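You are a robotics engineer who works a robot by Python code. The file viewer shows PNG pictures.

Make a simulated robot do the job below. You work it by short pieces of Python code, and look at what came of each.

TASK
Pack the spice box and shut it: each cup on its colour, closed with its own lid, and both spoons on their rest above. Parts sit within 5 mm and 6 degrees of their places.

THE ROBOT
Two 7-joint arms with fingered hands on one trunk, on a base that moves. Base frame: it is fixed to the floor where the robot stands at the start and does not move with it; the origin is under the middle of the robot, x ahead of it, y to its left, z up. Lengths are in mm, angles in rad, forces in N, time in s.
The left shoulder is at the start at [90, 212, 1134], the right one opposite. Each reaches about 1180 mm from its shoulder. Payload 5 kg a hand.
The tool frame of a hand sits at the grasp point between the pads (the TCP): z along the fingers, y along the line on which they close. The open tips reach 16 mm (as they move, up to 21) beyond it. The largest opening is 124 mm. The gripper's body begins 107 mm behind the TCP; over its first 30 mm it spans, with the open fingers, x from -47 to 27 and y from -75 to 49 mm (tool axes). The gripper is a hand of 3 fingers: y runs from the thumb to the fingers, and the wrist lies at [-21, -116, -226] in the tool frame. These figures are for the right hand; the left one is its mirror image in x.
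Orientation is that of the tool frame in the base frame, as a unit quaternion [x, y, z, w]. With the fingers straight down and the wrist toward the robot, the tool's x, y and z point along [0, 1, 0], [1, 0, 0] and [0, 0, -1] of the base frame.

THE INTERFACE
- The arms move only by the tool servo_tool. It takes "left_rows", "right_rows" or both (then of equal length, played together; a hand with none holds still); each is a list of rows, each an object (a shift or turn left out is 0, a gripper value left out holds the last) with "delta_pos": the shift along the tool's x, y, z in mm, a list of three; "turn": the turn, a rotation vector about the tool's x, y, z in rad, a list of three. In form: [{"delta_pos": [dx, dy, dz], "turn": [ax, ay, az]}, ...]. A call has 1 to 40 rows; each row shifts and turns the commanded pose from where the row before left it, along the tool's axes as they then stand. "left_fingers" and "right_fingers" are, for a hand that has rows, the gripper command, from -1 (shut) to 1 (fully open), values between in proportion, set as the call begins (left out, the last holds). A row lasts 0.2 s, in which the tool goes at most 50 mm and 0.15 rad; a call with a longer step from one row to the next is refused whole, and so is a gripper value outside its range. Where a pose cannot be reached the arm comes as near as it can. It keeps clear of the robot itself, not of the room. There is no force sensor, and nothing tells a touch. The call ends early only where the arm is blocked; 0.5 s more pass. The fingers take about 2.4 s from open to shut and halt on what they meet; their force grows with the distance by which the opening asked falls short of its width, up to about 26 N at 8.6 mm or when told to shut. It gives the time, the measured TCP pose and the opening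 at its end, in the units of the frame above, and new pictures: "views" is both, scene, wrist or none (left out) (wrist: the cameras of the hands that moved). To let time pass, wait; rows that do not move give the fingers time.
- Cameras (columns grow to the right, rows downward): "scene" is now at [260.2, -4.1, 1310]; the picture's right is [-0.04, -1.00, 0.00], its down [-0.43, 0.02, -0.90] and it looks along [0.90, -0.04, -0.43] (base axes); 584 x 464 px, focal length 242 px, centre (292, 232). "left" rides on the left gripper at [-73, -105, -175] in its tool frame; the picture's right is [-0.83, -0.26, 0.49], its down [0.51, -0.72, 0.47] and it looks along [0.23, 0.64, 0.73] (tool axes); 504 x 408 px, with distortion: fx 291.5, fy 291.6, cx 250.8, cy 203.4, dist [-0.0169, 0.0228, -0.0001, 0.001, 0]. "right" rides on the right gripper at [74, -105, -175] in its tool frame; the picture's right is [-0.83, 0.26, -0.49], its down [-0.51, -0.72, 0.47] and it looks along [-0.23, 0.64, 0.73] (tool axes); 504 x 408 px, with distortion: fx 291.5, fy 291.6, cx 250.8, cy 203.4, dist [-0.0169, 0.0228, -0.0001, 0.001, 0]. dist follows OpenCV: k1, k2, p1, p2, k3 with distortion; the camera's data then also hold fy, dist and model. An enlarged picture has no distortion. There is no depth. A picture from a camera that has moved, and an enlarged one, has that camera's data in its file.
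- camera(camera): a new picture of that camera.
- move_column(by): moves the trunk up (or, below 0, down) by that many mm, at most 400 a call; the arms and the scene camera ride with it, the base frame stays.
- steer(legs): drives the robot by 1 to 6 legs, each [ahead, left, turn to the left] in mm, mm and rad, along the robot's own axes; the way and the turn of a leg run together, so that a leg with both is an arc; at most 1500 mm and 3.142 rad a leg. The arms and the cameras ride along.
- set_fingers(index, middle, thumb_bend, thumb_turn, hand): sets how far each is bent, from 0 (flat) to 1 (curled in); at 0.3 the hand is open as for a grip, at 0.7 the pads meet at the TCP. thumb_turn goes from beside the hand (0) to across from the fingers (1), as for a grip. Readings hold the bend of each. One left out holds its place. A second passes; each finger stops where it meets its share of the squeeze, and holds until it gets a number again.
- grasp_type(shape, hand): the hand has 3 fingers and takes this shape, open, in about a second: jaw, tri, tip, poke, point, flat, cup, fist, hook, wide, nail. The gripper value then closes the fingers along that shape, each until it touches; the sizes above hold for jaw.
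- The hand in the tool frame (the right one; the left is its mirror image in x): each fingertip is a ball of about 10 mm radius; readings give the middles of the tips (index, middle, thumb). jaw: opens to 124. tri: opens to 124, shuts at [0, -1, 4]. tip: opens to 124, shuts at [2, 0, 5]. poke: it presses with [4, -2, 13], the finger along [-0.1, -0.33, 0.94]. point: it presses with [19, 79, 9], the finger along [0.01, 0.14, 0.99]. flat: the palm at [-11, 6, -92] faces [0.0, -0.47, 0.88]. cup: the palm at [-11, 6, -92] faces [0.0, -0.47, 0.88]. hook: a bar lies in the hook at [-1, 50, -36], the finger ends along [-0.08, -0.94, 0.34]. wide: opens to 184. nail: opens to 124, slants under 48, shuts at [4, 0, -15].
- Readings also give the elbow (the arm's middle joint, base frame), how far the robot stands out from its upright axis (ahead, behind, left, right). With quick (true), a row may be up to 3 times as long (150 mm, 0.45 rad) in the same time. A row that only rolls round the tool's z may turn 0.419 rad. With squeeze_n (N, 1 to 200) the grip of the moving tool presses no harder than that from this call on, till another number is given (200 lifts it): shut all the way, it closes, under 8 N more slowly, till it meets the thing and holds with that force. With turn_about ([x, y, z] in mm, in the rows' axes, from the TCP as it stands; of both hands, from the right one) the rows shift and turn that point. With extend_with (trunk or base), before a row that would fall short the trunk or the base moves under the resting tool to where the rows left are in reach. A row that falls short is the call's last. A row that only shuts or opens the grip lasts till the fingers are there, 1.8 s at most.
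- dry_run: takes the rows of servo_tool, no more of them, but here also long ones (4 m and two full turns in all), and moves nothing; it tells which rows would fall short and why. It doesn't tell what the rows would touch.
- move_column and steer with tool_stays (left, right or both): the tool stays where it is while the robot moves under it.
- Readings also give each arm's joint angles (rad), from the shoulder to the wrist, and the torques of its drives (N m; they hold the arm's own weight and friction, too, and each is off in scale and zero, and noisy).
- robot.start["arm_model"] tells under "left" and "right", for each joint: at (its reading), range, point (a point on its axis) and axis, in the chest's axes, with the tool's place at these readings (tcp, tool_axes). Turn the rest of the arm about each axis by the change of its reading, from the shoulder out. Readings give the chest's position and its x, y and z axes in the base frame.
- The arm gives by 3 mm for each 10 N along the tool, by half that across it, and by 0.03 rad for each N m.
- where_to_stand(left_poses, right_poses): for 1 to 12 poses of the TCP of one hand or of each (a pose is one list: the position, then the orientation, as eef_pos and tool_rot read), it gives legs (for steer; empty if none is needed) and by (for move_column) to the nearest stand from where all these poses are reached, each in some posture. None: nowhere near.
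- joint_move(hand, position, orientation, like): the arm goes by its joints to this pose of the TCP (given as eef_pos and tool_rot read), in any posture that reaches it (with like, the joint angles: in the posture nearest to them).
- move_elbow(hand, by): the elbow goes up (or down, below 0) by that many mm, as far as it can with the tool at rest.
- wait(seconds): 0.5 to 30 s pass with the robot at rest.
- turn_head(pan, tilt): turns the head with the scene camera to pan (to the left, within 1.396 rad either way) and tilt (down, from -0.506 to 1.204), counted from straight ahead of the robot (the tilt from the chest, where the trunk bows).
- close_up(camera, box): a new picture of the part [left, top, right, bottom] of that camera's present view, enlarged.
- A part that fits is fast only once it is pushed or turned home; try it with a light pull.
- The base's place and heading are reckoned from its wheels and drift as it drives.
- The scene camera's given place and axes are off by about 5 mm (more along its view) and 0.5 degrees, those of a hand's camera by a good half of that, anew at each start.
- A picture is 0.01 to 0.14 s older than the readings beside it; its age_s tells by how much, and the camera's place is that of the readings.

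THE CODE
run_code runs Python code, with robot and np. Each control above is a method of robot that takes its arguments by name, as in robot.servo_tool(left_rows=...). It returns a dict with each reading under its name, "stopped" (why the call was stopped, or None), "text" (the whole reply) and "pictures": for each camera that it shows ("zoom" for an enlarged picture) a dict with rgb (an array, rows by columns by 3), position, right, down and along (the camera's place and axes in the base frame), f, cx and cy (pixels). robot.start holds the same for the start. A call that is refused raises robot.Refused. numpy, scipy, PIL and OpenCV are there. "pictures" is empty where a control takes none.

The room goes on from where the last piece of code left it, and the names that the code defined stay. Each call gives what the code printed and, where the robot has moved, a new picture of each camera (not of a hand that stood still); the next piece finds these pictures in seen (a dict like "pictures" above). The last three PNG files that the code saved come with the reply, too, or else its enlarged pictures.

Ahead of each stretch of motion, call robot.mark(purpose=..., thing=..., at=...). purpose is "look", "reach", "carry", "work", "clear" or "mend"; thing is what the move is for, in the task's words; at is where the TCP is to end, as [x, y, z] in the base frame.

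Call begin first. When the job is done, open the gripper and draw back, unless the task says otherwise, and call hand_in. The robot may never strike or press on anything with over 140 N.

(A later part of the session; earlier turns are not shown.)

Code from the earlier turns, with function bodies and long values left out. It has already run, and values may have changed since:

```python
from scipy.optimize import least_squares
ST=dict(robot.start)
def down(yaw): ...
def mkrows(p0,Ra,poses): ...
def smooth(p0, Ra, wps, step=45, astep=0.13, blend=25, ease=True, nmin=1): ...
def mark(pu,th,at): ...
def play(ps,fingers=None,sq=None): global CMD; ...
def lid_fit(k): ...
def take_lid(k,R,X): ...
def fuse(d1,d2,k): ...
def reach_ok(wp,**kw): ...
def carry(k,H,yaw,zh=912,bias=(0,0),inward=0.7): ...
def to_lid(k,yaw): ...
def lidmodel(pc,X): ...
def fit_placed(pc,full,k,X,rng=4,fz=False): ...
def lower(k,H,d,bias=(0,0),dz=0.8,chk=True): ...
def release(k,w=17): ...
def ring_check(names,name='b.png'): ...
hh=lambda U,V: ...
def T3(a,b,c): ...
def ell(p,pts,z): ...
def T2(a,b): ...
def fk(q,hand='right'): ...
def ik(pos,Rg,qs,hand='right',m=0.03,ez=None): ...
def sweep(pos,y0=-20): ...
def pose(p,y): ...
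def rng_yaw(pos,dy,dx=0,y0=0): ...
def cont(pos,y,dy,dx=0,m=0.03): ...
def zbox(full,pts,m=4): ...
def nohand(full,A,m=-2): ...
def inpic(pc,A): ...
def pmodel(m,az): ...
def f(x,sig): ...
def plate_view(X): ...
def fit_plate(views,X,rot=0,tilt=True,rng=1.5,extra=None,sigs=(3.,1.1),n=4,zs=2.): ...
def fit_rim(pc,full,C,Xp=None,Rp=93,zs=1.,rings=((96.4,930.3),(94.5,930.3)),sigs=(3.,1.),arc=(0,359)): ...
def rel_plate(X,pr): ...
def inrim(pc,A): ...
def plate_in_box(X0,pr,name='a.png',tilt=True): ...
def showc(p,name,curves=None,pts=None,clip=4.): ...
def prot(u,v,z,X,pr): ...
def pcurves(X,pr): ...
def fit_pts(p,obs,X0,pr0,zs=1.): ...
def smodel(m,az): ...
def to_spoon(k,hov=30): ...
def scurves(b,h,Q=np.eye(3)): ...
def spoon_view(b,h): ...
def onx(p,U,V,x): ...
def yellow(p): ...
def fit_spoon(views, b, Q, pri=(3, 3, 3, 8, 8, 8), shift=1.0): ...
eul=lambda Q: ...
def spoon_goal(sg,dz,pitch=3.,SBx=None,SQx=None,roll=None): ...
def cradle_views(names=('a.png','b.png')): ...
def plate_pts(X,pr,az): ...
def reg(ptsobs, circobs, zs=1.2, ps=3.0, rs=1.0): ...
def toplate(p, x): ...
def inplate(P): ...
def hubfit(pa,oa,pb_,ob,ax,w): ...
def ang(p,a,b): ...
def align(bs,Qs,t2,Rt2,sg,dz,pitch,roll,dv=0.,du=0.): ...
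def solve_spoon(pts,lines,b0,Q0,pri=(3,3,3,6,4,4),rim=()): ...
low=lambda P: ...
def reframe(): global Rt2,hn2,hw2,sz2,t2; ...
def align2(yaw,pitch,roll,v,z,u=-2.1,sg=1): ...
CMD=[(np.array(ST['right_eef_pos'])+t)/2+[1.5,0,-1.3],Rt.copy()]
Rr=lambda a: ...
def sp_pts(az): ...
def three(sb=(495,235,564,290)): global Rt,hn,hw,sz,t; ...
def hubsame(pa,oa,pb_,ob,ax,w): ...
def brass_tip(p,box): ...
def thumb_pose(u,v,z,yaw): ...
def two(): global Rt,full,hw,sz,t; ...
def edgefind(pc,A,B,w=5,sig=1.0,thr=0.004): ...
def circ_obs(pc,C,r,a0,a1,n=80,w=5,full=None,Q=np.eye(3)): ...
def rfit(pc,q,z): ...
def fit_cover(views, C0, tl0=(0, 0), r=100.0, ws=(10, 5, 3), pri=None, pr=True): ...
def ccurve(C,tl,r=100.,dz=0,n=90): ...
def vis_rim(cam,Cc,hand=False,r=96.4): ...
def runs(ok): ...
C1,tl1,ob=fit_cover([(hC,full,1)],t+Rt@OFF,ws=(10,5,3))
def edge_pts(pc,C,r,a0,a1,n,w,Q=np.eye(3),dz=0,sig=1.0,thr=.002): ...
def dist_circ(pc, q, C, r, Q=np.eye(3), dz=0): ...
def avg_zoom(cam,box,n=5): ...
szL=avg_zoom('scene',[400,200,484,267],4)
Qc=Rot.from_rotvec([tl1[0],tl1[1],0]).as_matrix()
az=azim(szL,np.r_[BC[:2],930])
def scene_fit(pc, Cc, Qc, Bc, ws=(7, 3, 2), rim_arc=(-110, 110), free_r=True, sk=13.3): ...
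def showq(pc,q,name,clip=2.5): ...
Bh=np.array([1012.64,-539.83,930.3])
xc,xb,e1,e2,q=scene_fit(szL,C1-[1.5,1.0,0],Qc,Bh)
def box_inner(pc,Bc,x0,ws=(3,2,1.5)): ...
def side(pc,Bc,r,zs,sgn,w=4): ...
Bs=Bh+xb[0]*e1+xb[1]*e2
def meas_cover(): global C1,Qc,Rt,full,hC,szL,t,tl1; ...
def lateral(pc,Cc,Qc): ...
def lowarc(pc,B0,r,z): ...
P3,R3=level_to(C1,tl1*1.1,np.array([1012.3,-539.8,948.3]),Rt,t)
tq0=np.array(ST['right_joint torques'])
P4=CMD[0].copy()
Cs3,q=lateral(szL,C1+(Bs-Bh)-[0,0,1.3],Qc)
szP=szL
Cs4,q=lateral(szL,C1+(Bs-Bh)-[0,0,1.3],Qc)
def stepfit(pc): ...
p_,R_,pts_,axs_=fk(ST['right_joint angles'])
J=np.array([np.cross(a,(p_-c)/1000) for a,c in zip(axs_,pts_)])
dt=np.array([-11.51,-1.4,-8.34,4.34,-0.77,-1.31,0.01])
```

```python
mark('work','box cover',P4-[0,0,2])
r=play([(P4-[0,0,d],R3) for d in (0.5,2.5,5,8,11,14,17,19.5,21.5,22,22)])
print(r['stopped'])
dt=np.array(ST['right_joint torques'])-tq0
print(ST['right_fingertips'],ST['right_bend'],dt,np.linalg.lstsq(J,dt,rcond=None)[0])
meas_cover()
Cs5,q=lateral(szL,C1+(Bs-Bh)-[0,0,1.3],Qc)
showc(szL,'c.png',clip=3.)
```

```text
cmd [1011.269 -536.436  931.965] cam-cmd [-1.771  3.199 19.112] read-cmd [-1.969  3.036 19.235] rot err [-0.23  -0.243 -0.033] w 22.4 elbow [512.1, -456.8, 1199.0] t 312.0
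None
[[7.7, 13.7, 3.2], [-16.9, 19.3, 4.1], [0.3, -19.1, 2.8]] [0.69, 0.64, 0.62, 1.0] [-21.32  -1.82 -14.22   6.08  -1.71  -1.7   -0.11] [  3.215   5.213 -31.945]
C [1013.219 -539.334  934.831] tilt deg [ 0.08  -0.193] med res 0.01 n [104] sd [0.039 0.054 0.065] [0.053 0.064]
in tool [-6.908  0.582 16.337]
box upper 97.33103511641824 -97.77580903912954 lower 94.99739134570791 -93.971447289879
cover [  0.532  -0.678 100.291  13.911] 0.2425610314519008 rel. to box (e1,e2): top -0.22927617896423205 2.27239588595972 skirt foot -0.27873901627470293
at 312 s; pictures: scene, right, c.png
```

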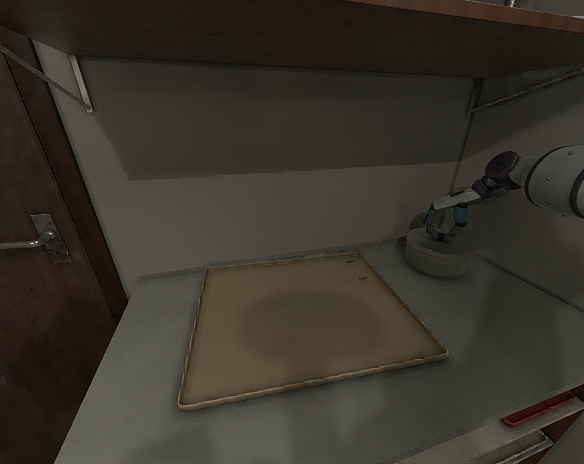

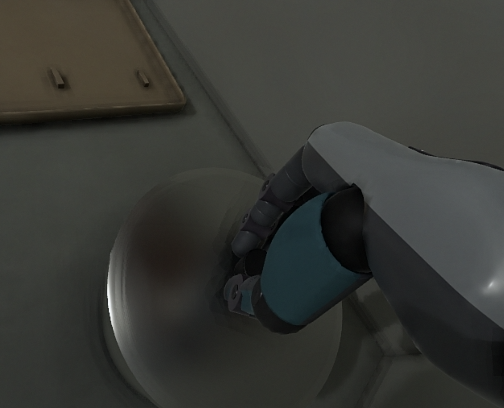

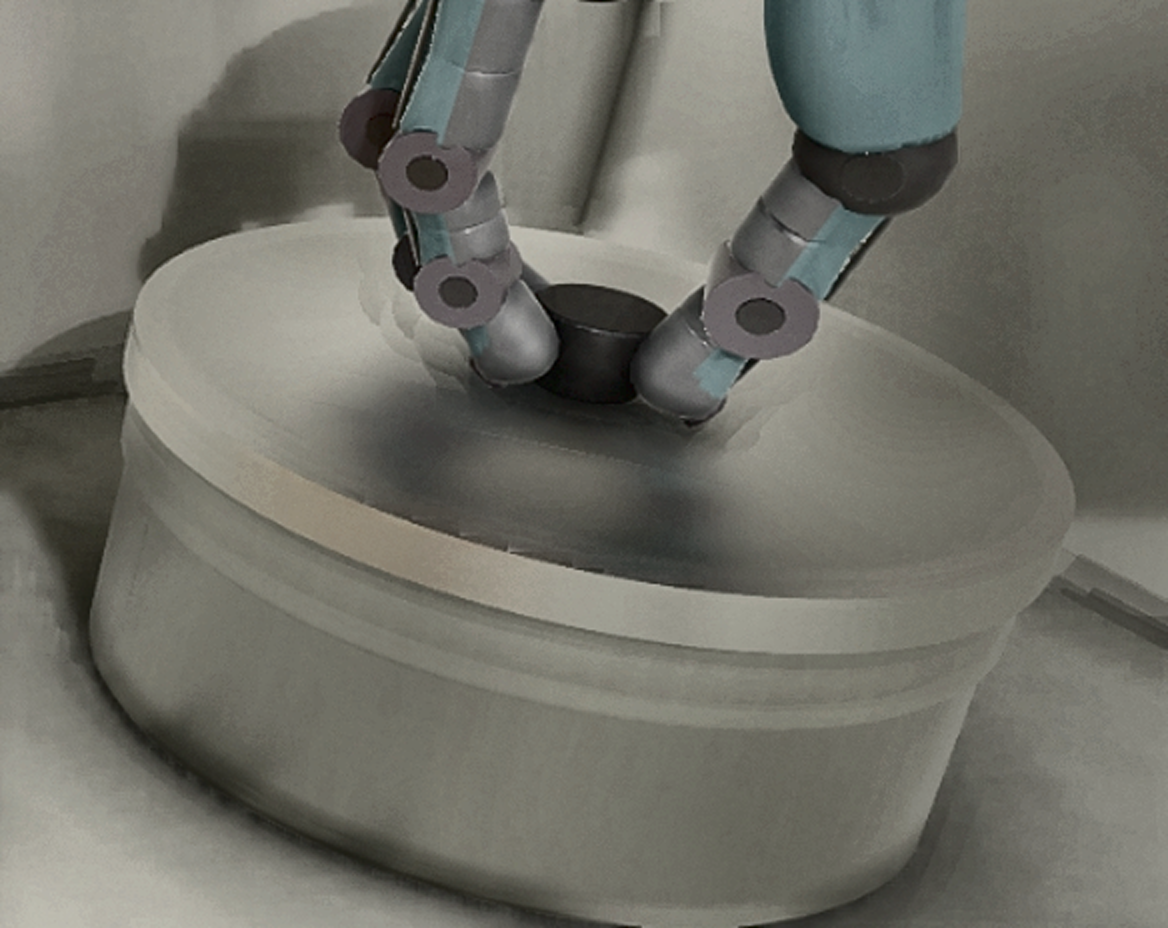

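```python
szP2=szL
mark('work','box cover',P4+[0,0,0.5])
r=play([(P4-[0,0,d],R3) for d in (18.5,14.5,10.5,7,4,2,0.3,-0.7)])
dt=np.array(ST['right_joint torques'])-tq0
print(ST['right_fingertips'],ST['right_bend'],dt,np.linalg.lstsq(J,dt,rcond=None)[0])
meas_cover()
Cs6,q=lateral(szL,C1+(Bs-Bh)-[0,0,1.3],Qc)
showc(szL,'c.png',clip=3.)
```

```text
cmd [1011.269 -536.436  954.665] cam-cmd [-0.902  1.437 -2.335] read-cmd [-1.369  0.936 -3.365] rot err [ 0.005 -0.023  0.158] w 20.8 elbow [507.1, -456.9, 1202.7] t 313.9
[[9.7, 15.2, 3.1], [-16.9, 19.3, 4.1], [0.3, -20.2, 3.2]] [0.68, 0.64, 0.63, 1.0] [ 3.05  0.92  2.95 -0.2   0.24  0.53  0.07] [0.426 0.08  4.666]
C [1014.138 -540.426  934.773] tilt deg [ 0.116 -0.082] med res 0.0 n [107] sd [0.037 0.053 0.063] [0.051 0.063]
in tool [-6.432  0.991 17.596]
box upper 97.2692268948339 -97.26119603132389 lower 94.87513157732764 -93.8316093937141
cover [  0.543  -0.915 100.419  13.882] 0.2497893249637363 rel. to box (e1,e2): top -0.28458450277021696 2.5461138457899986 skirt foot -0.3177237664943985
at 314 s; pictures: scene, left, c.png
```

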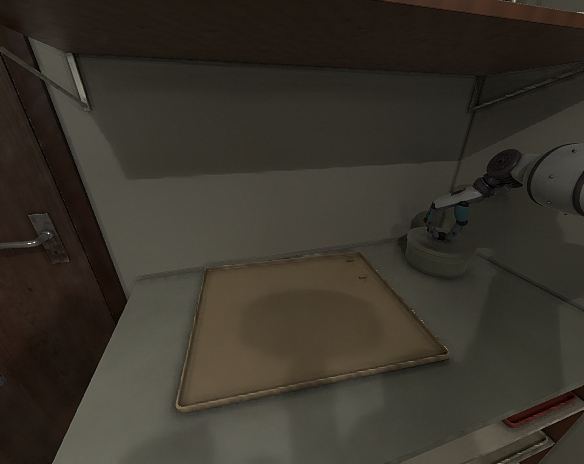

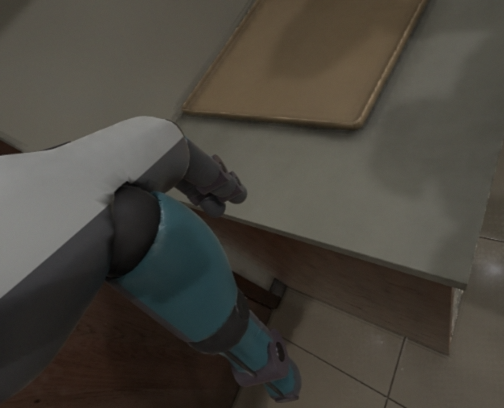

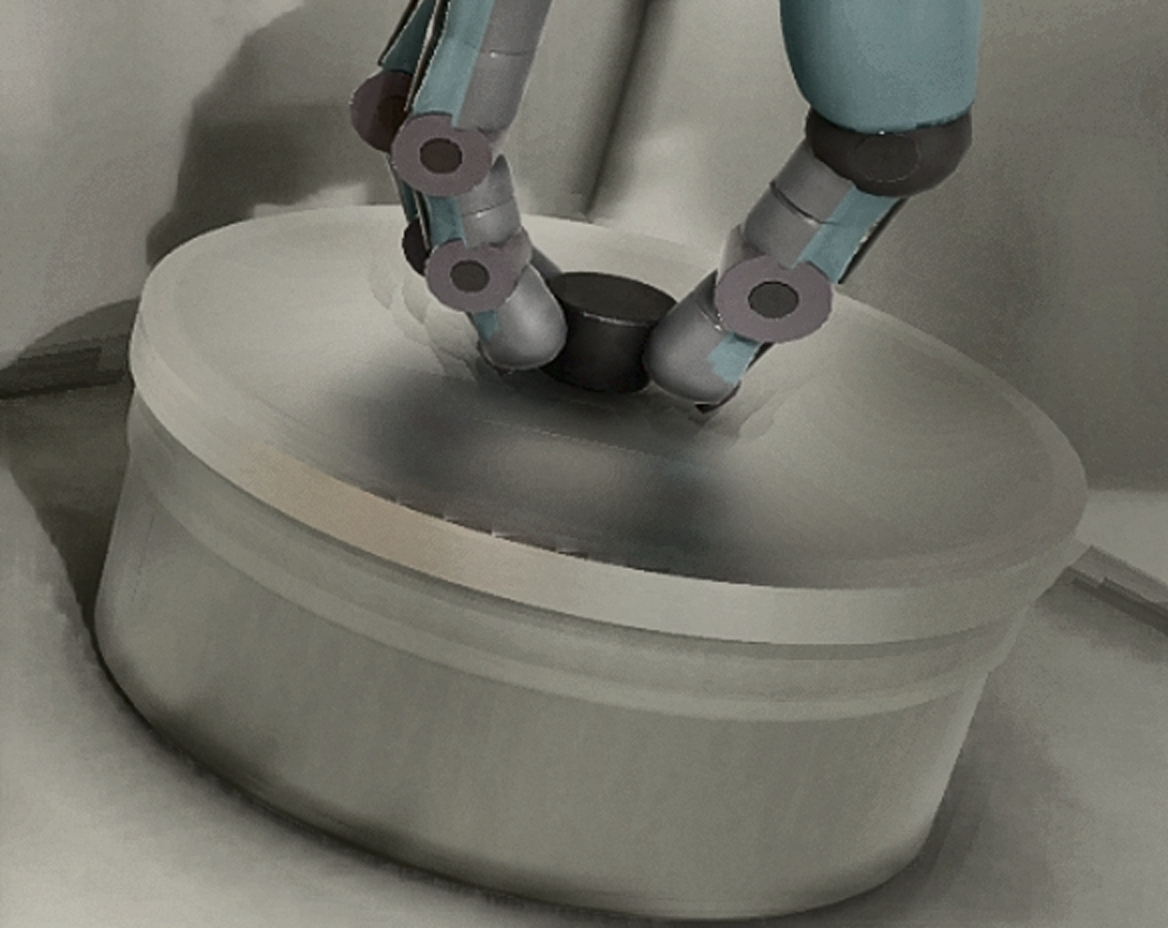

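```python
Pe=np.array([880.,-430.,1035.]);Re=down(25)
p0=CMD[0].copy()
ps=[(p0+[0,0,d],R3) for d in (0.3,1.0,3,8,18)]
ps+=smooth(ps[-1][0],R3,[(p0+[-8,6,62],R3),(Pe,Re)],step=38,blend=30)
print(robot.dry_run(right_rows=mkrows(CMD[0],CMD[1],ps))['text'])
mark('clear','box cover',Pe)
play(ps,fingers=1,sq=200)
szE=avg_zoom('scene',[398,212,482,279],3);showc(szE,'c.png',clip=3.)
Cs7,q=lateral(szE,Cs6,np.eye(3))
print(ST['right_width'])
```

```text
every row is in reach
right fingertips at the last pose, as now bent (base frame): [[889.0, -414.0, 1032.0], [904.0, -434.0, 1031.0], [860.0, -436.0, 1032.0]]
cmd [ 880. -430. 1035.] cam-cmd [-1.943  2.286 -0.412] read-cmd [-1.3  0.6 -0.6] rot err [-0.114  0.01  -0.05 ] w 118.0 elbow [351.0, -499.6, 1151.4] t 321.9
box upper 97.21093173321896 -96.52107895974757 lower 94.87490701519744 -93.87916561785906
cover [  0.05    0.016 100.43   13.852] 0.4723306471998392 rel. to box (e1,e2): top -0.2345873107502195 2.5623663911277776 skirt foot -0.2345873107502195
118.0
at 322 s; pictures: scene, right, c.png
```

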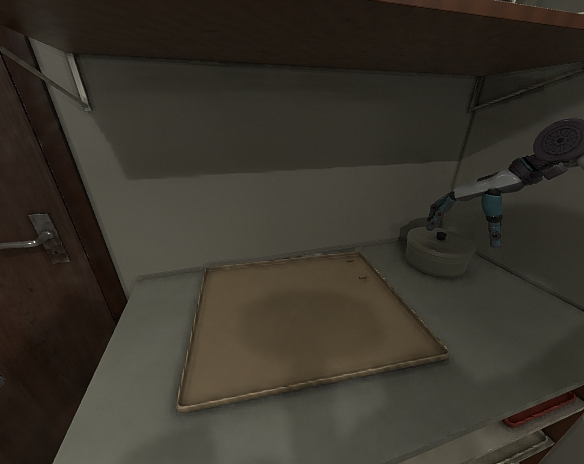

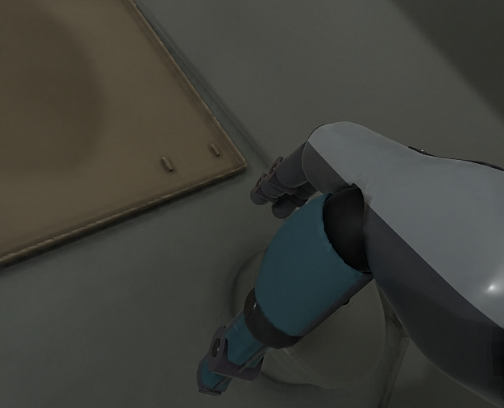

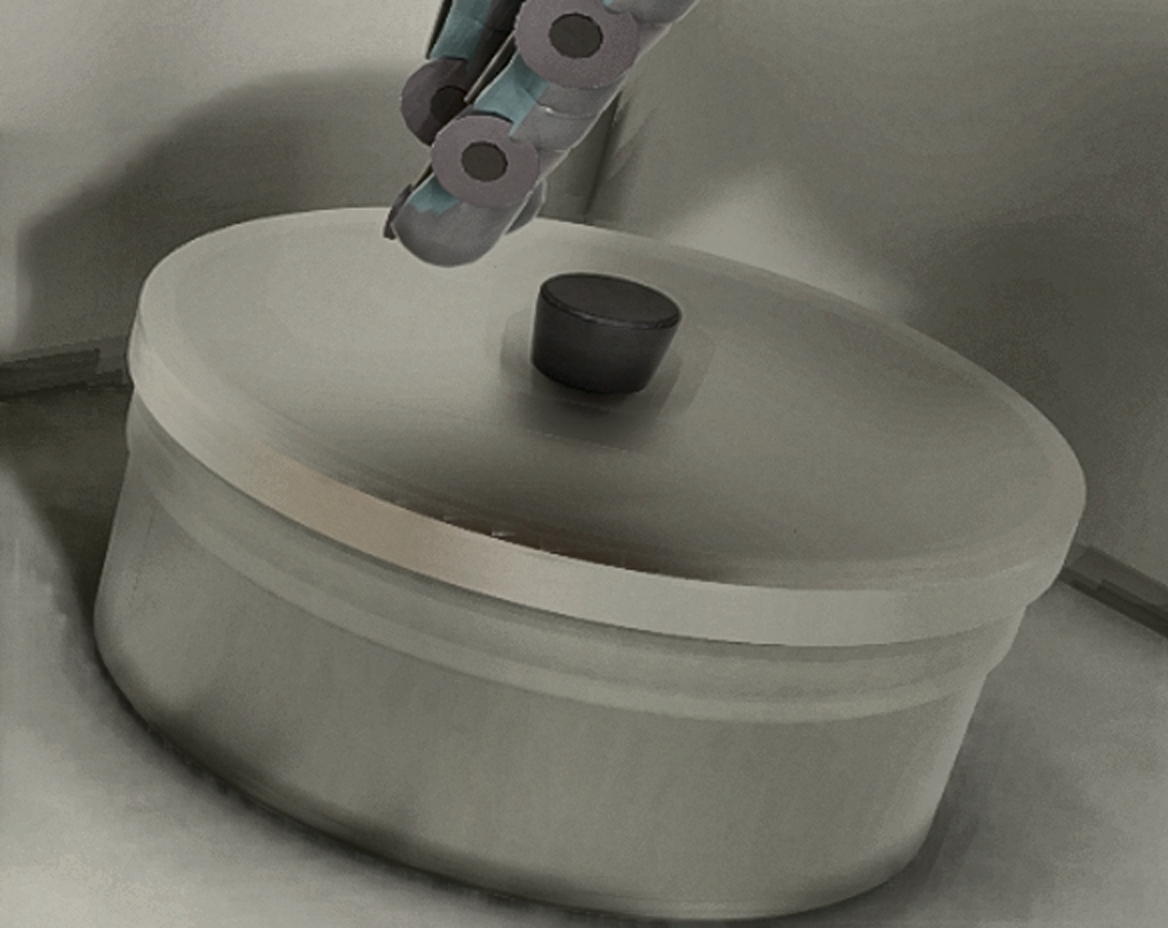

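Request:
hand_in()

```text
Handed in.
```

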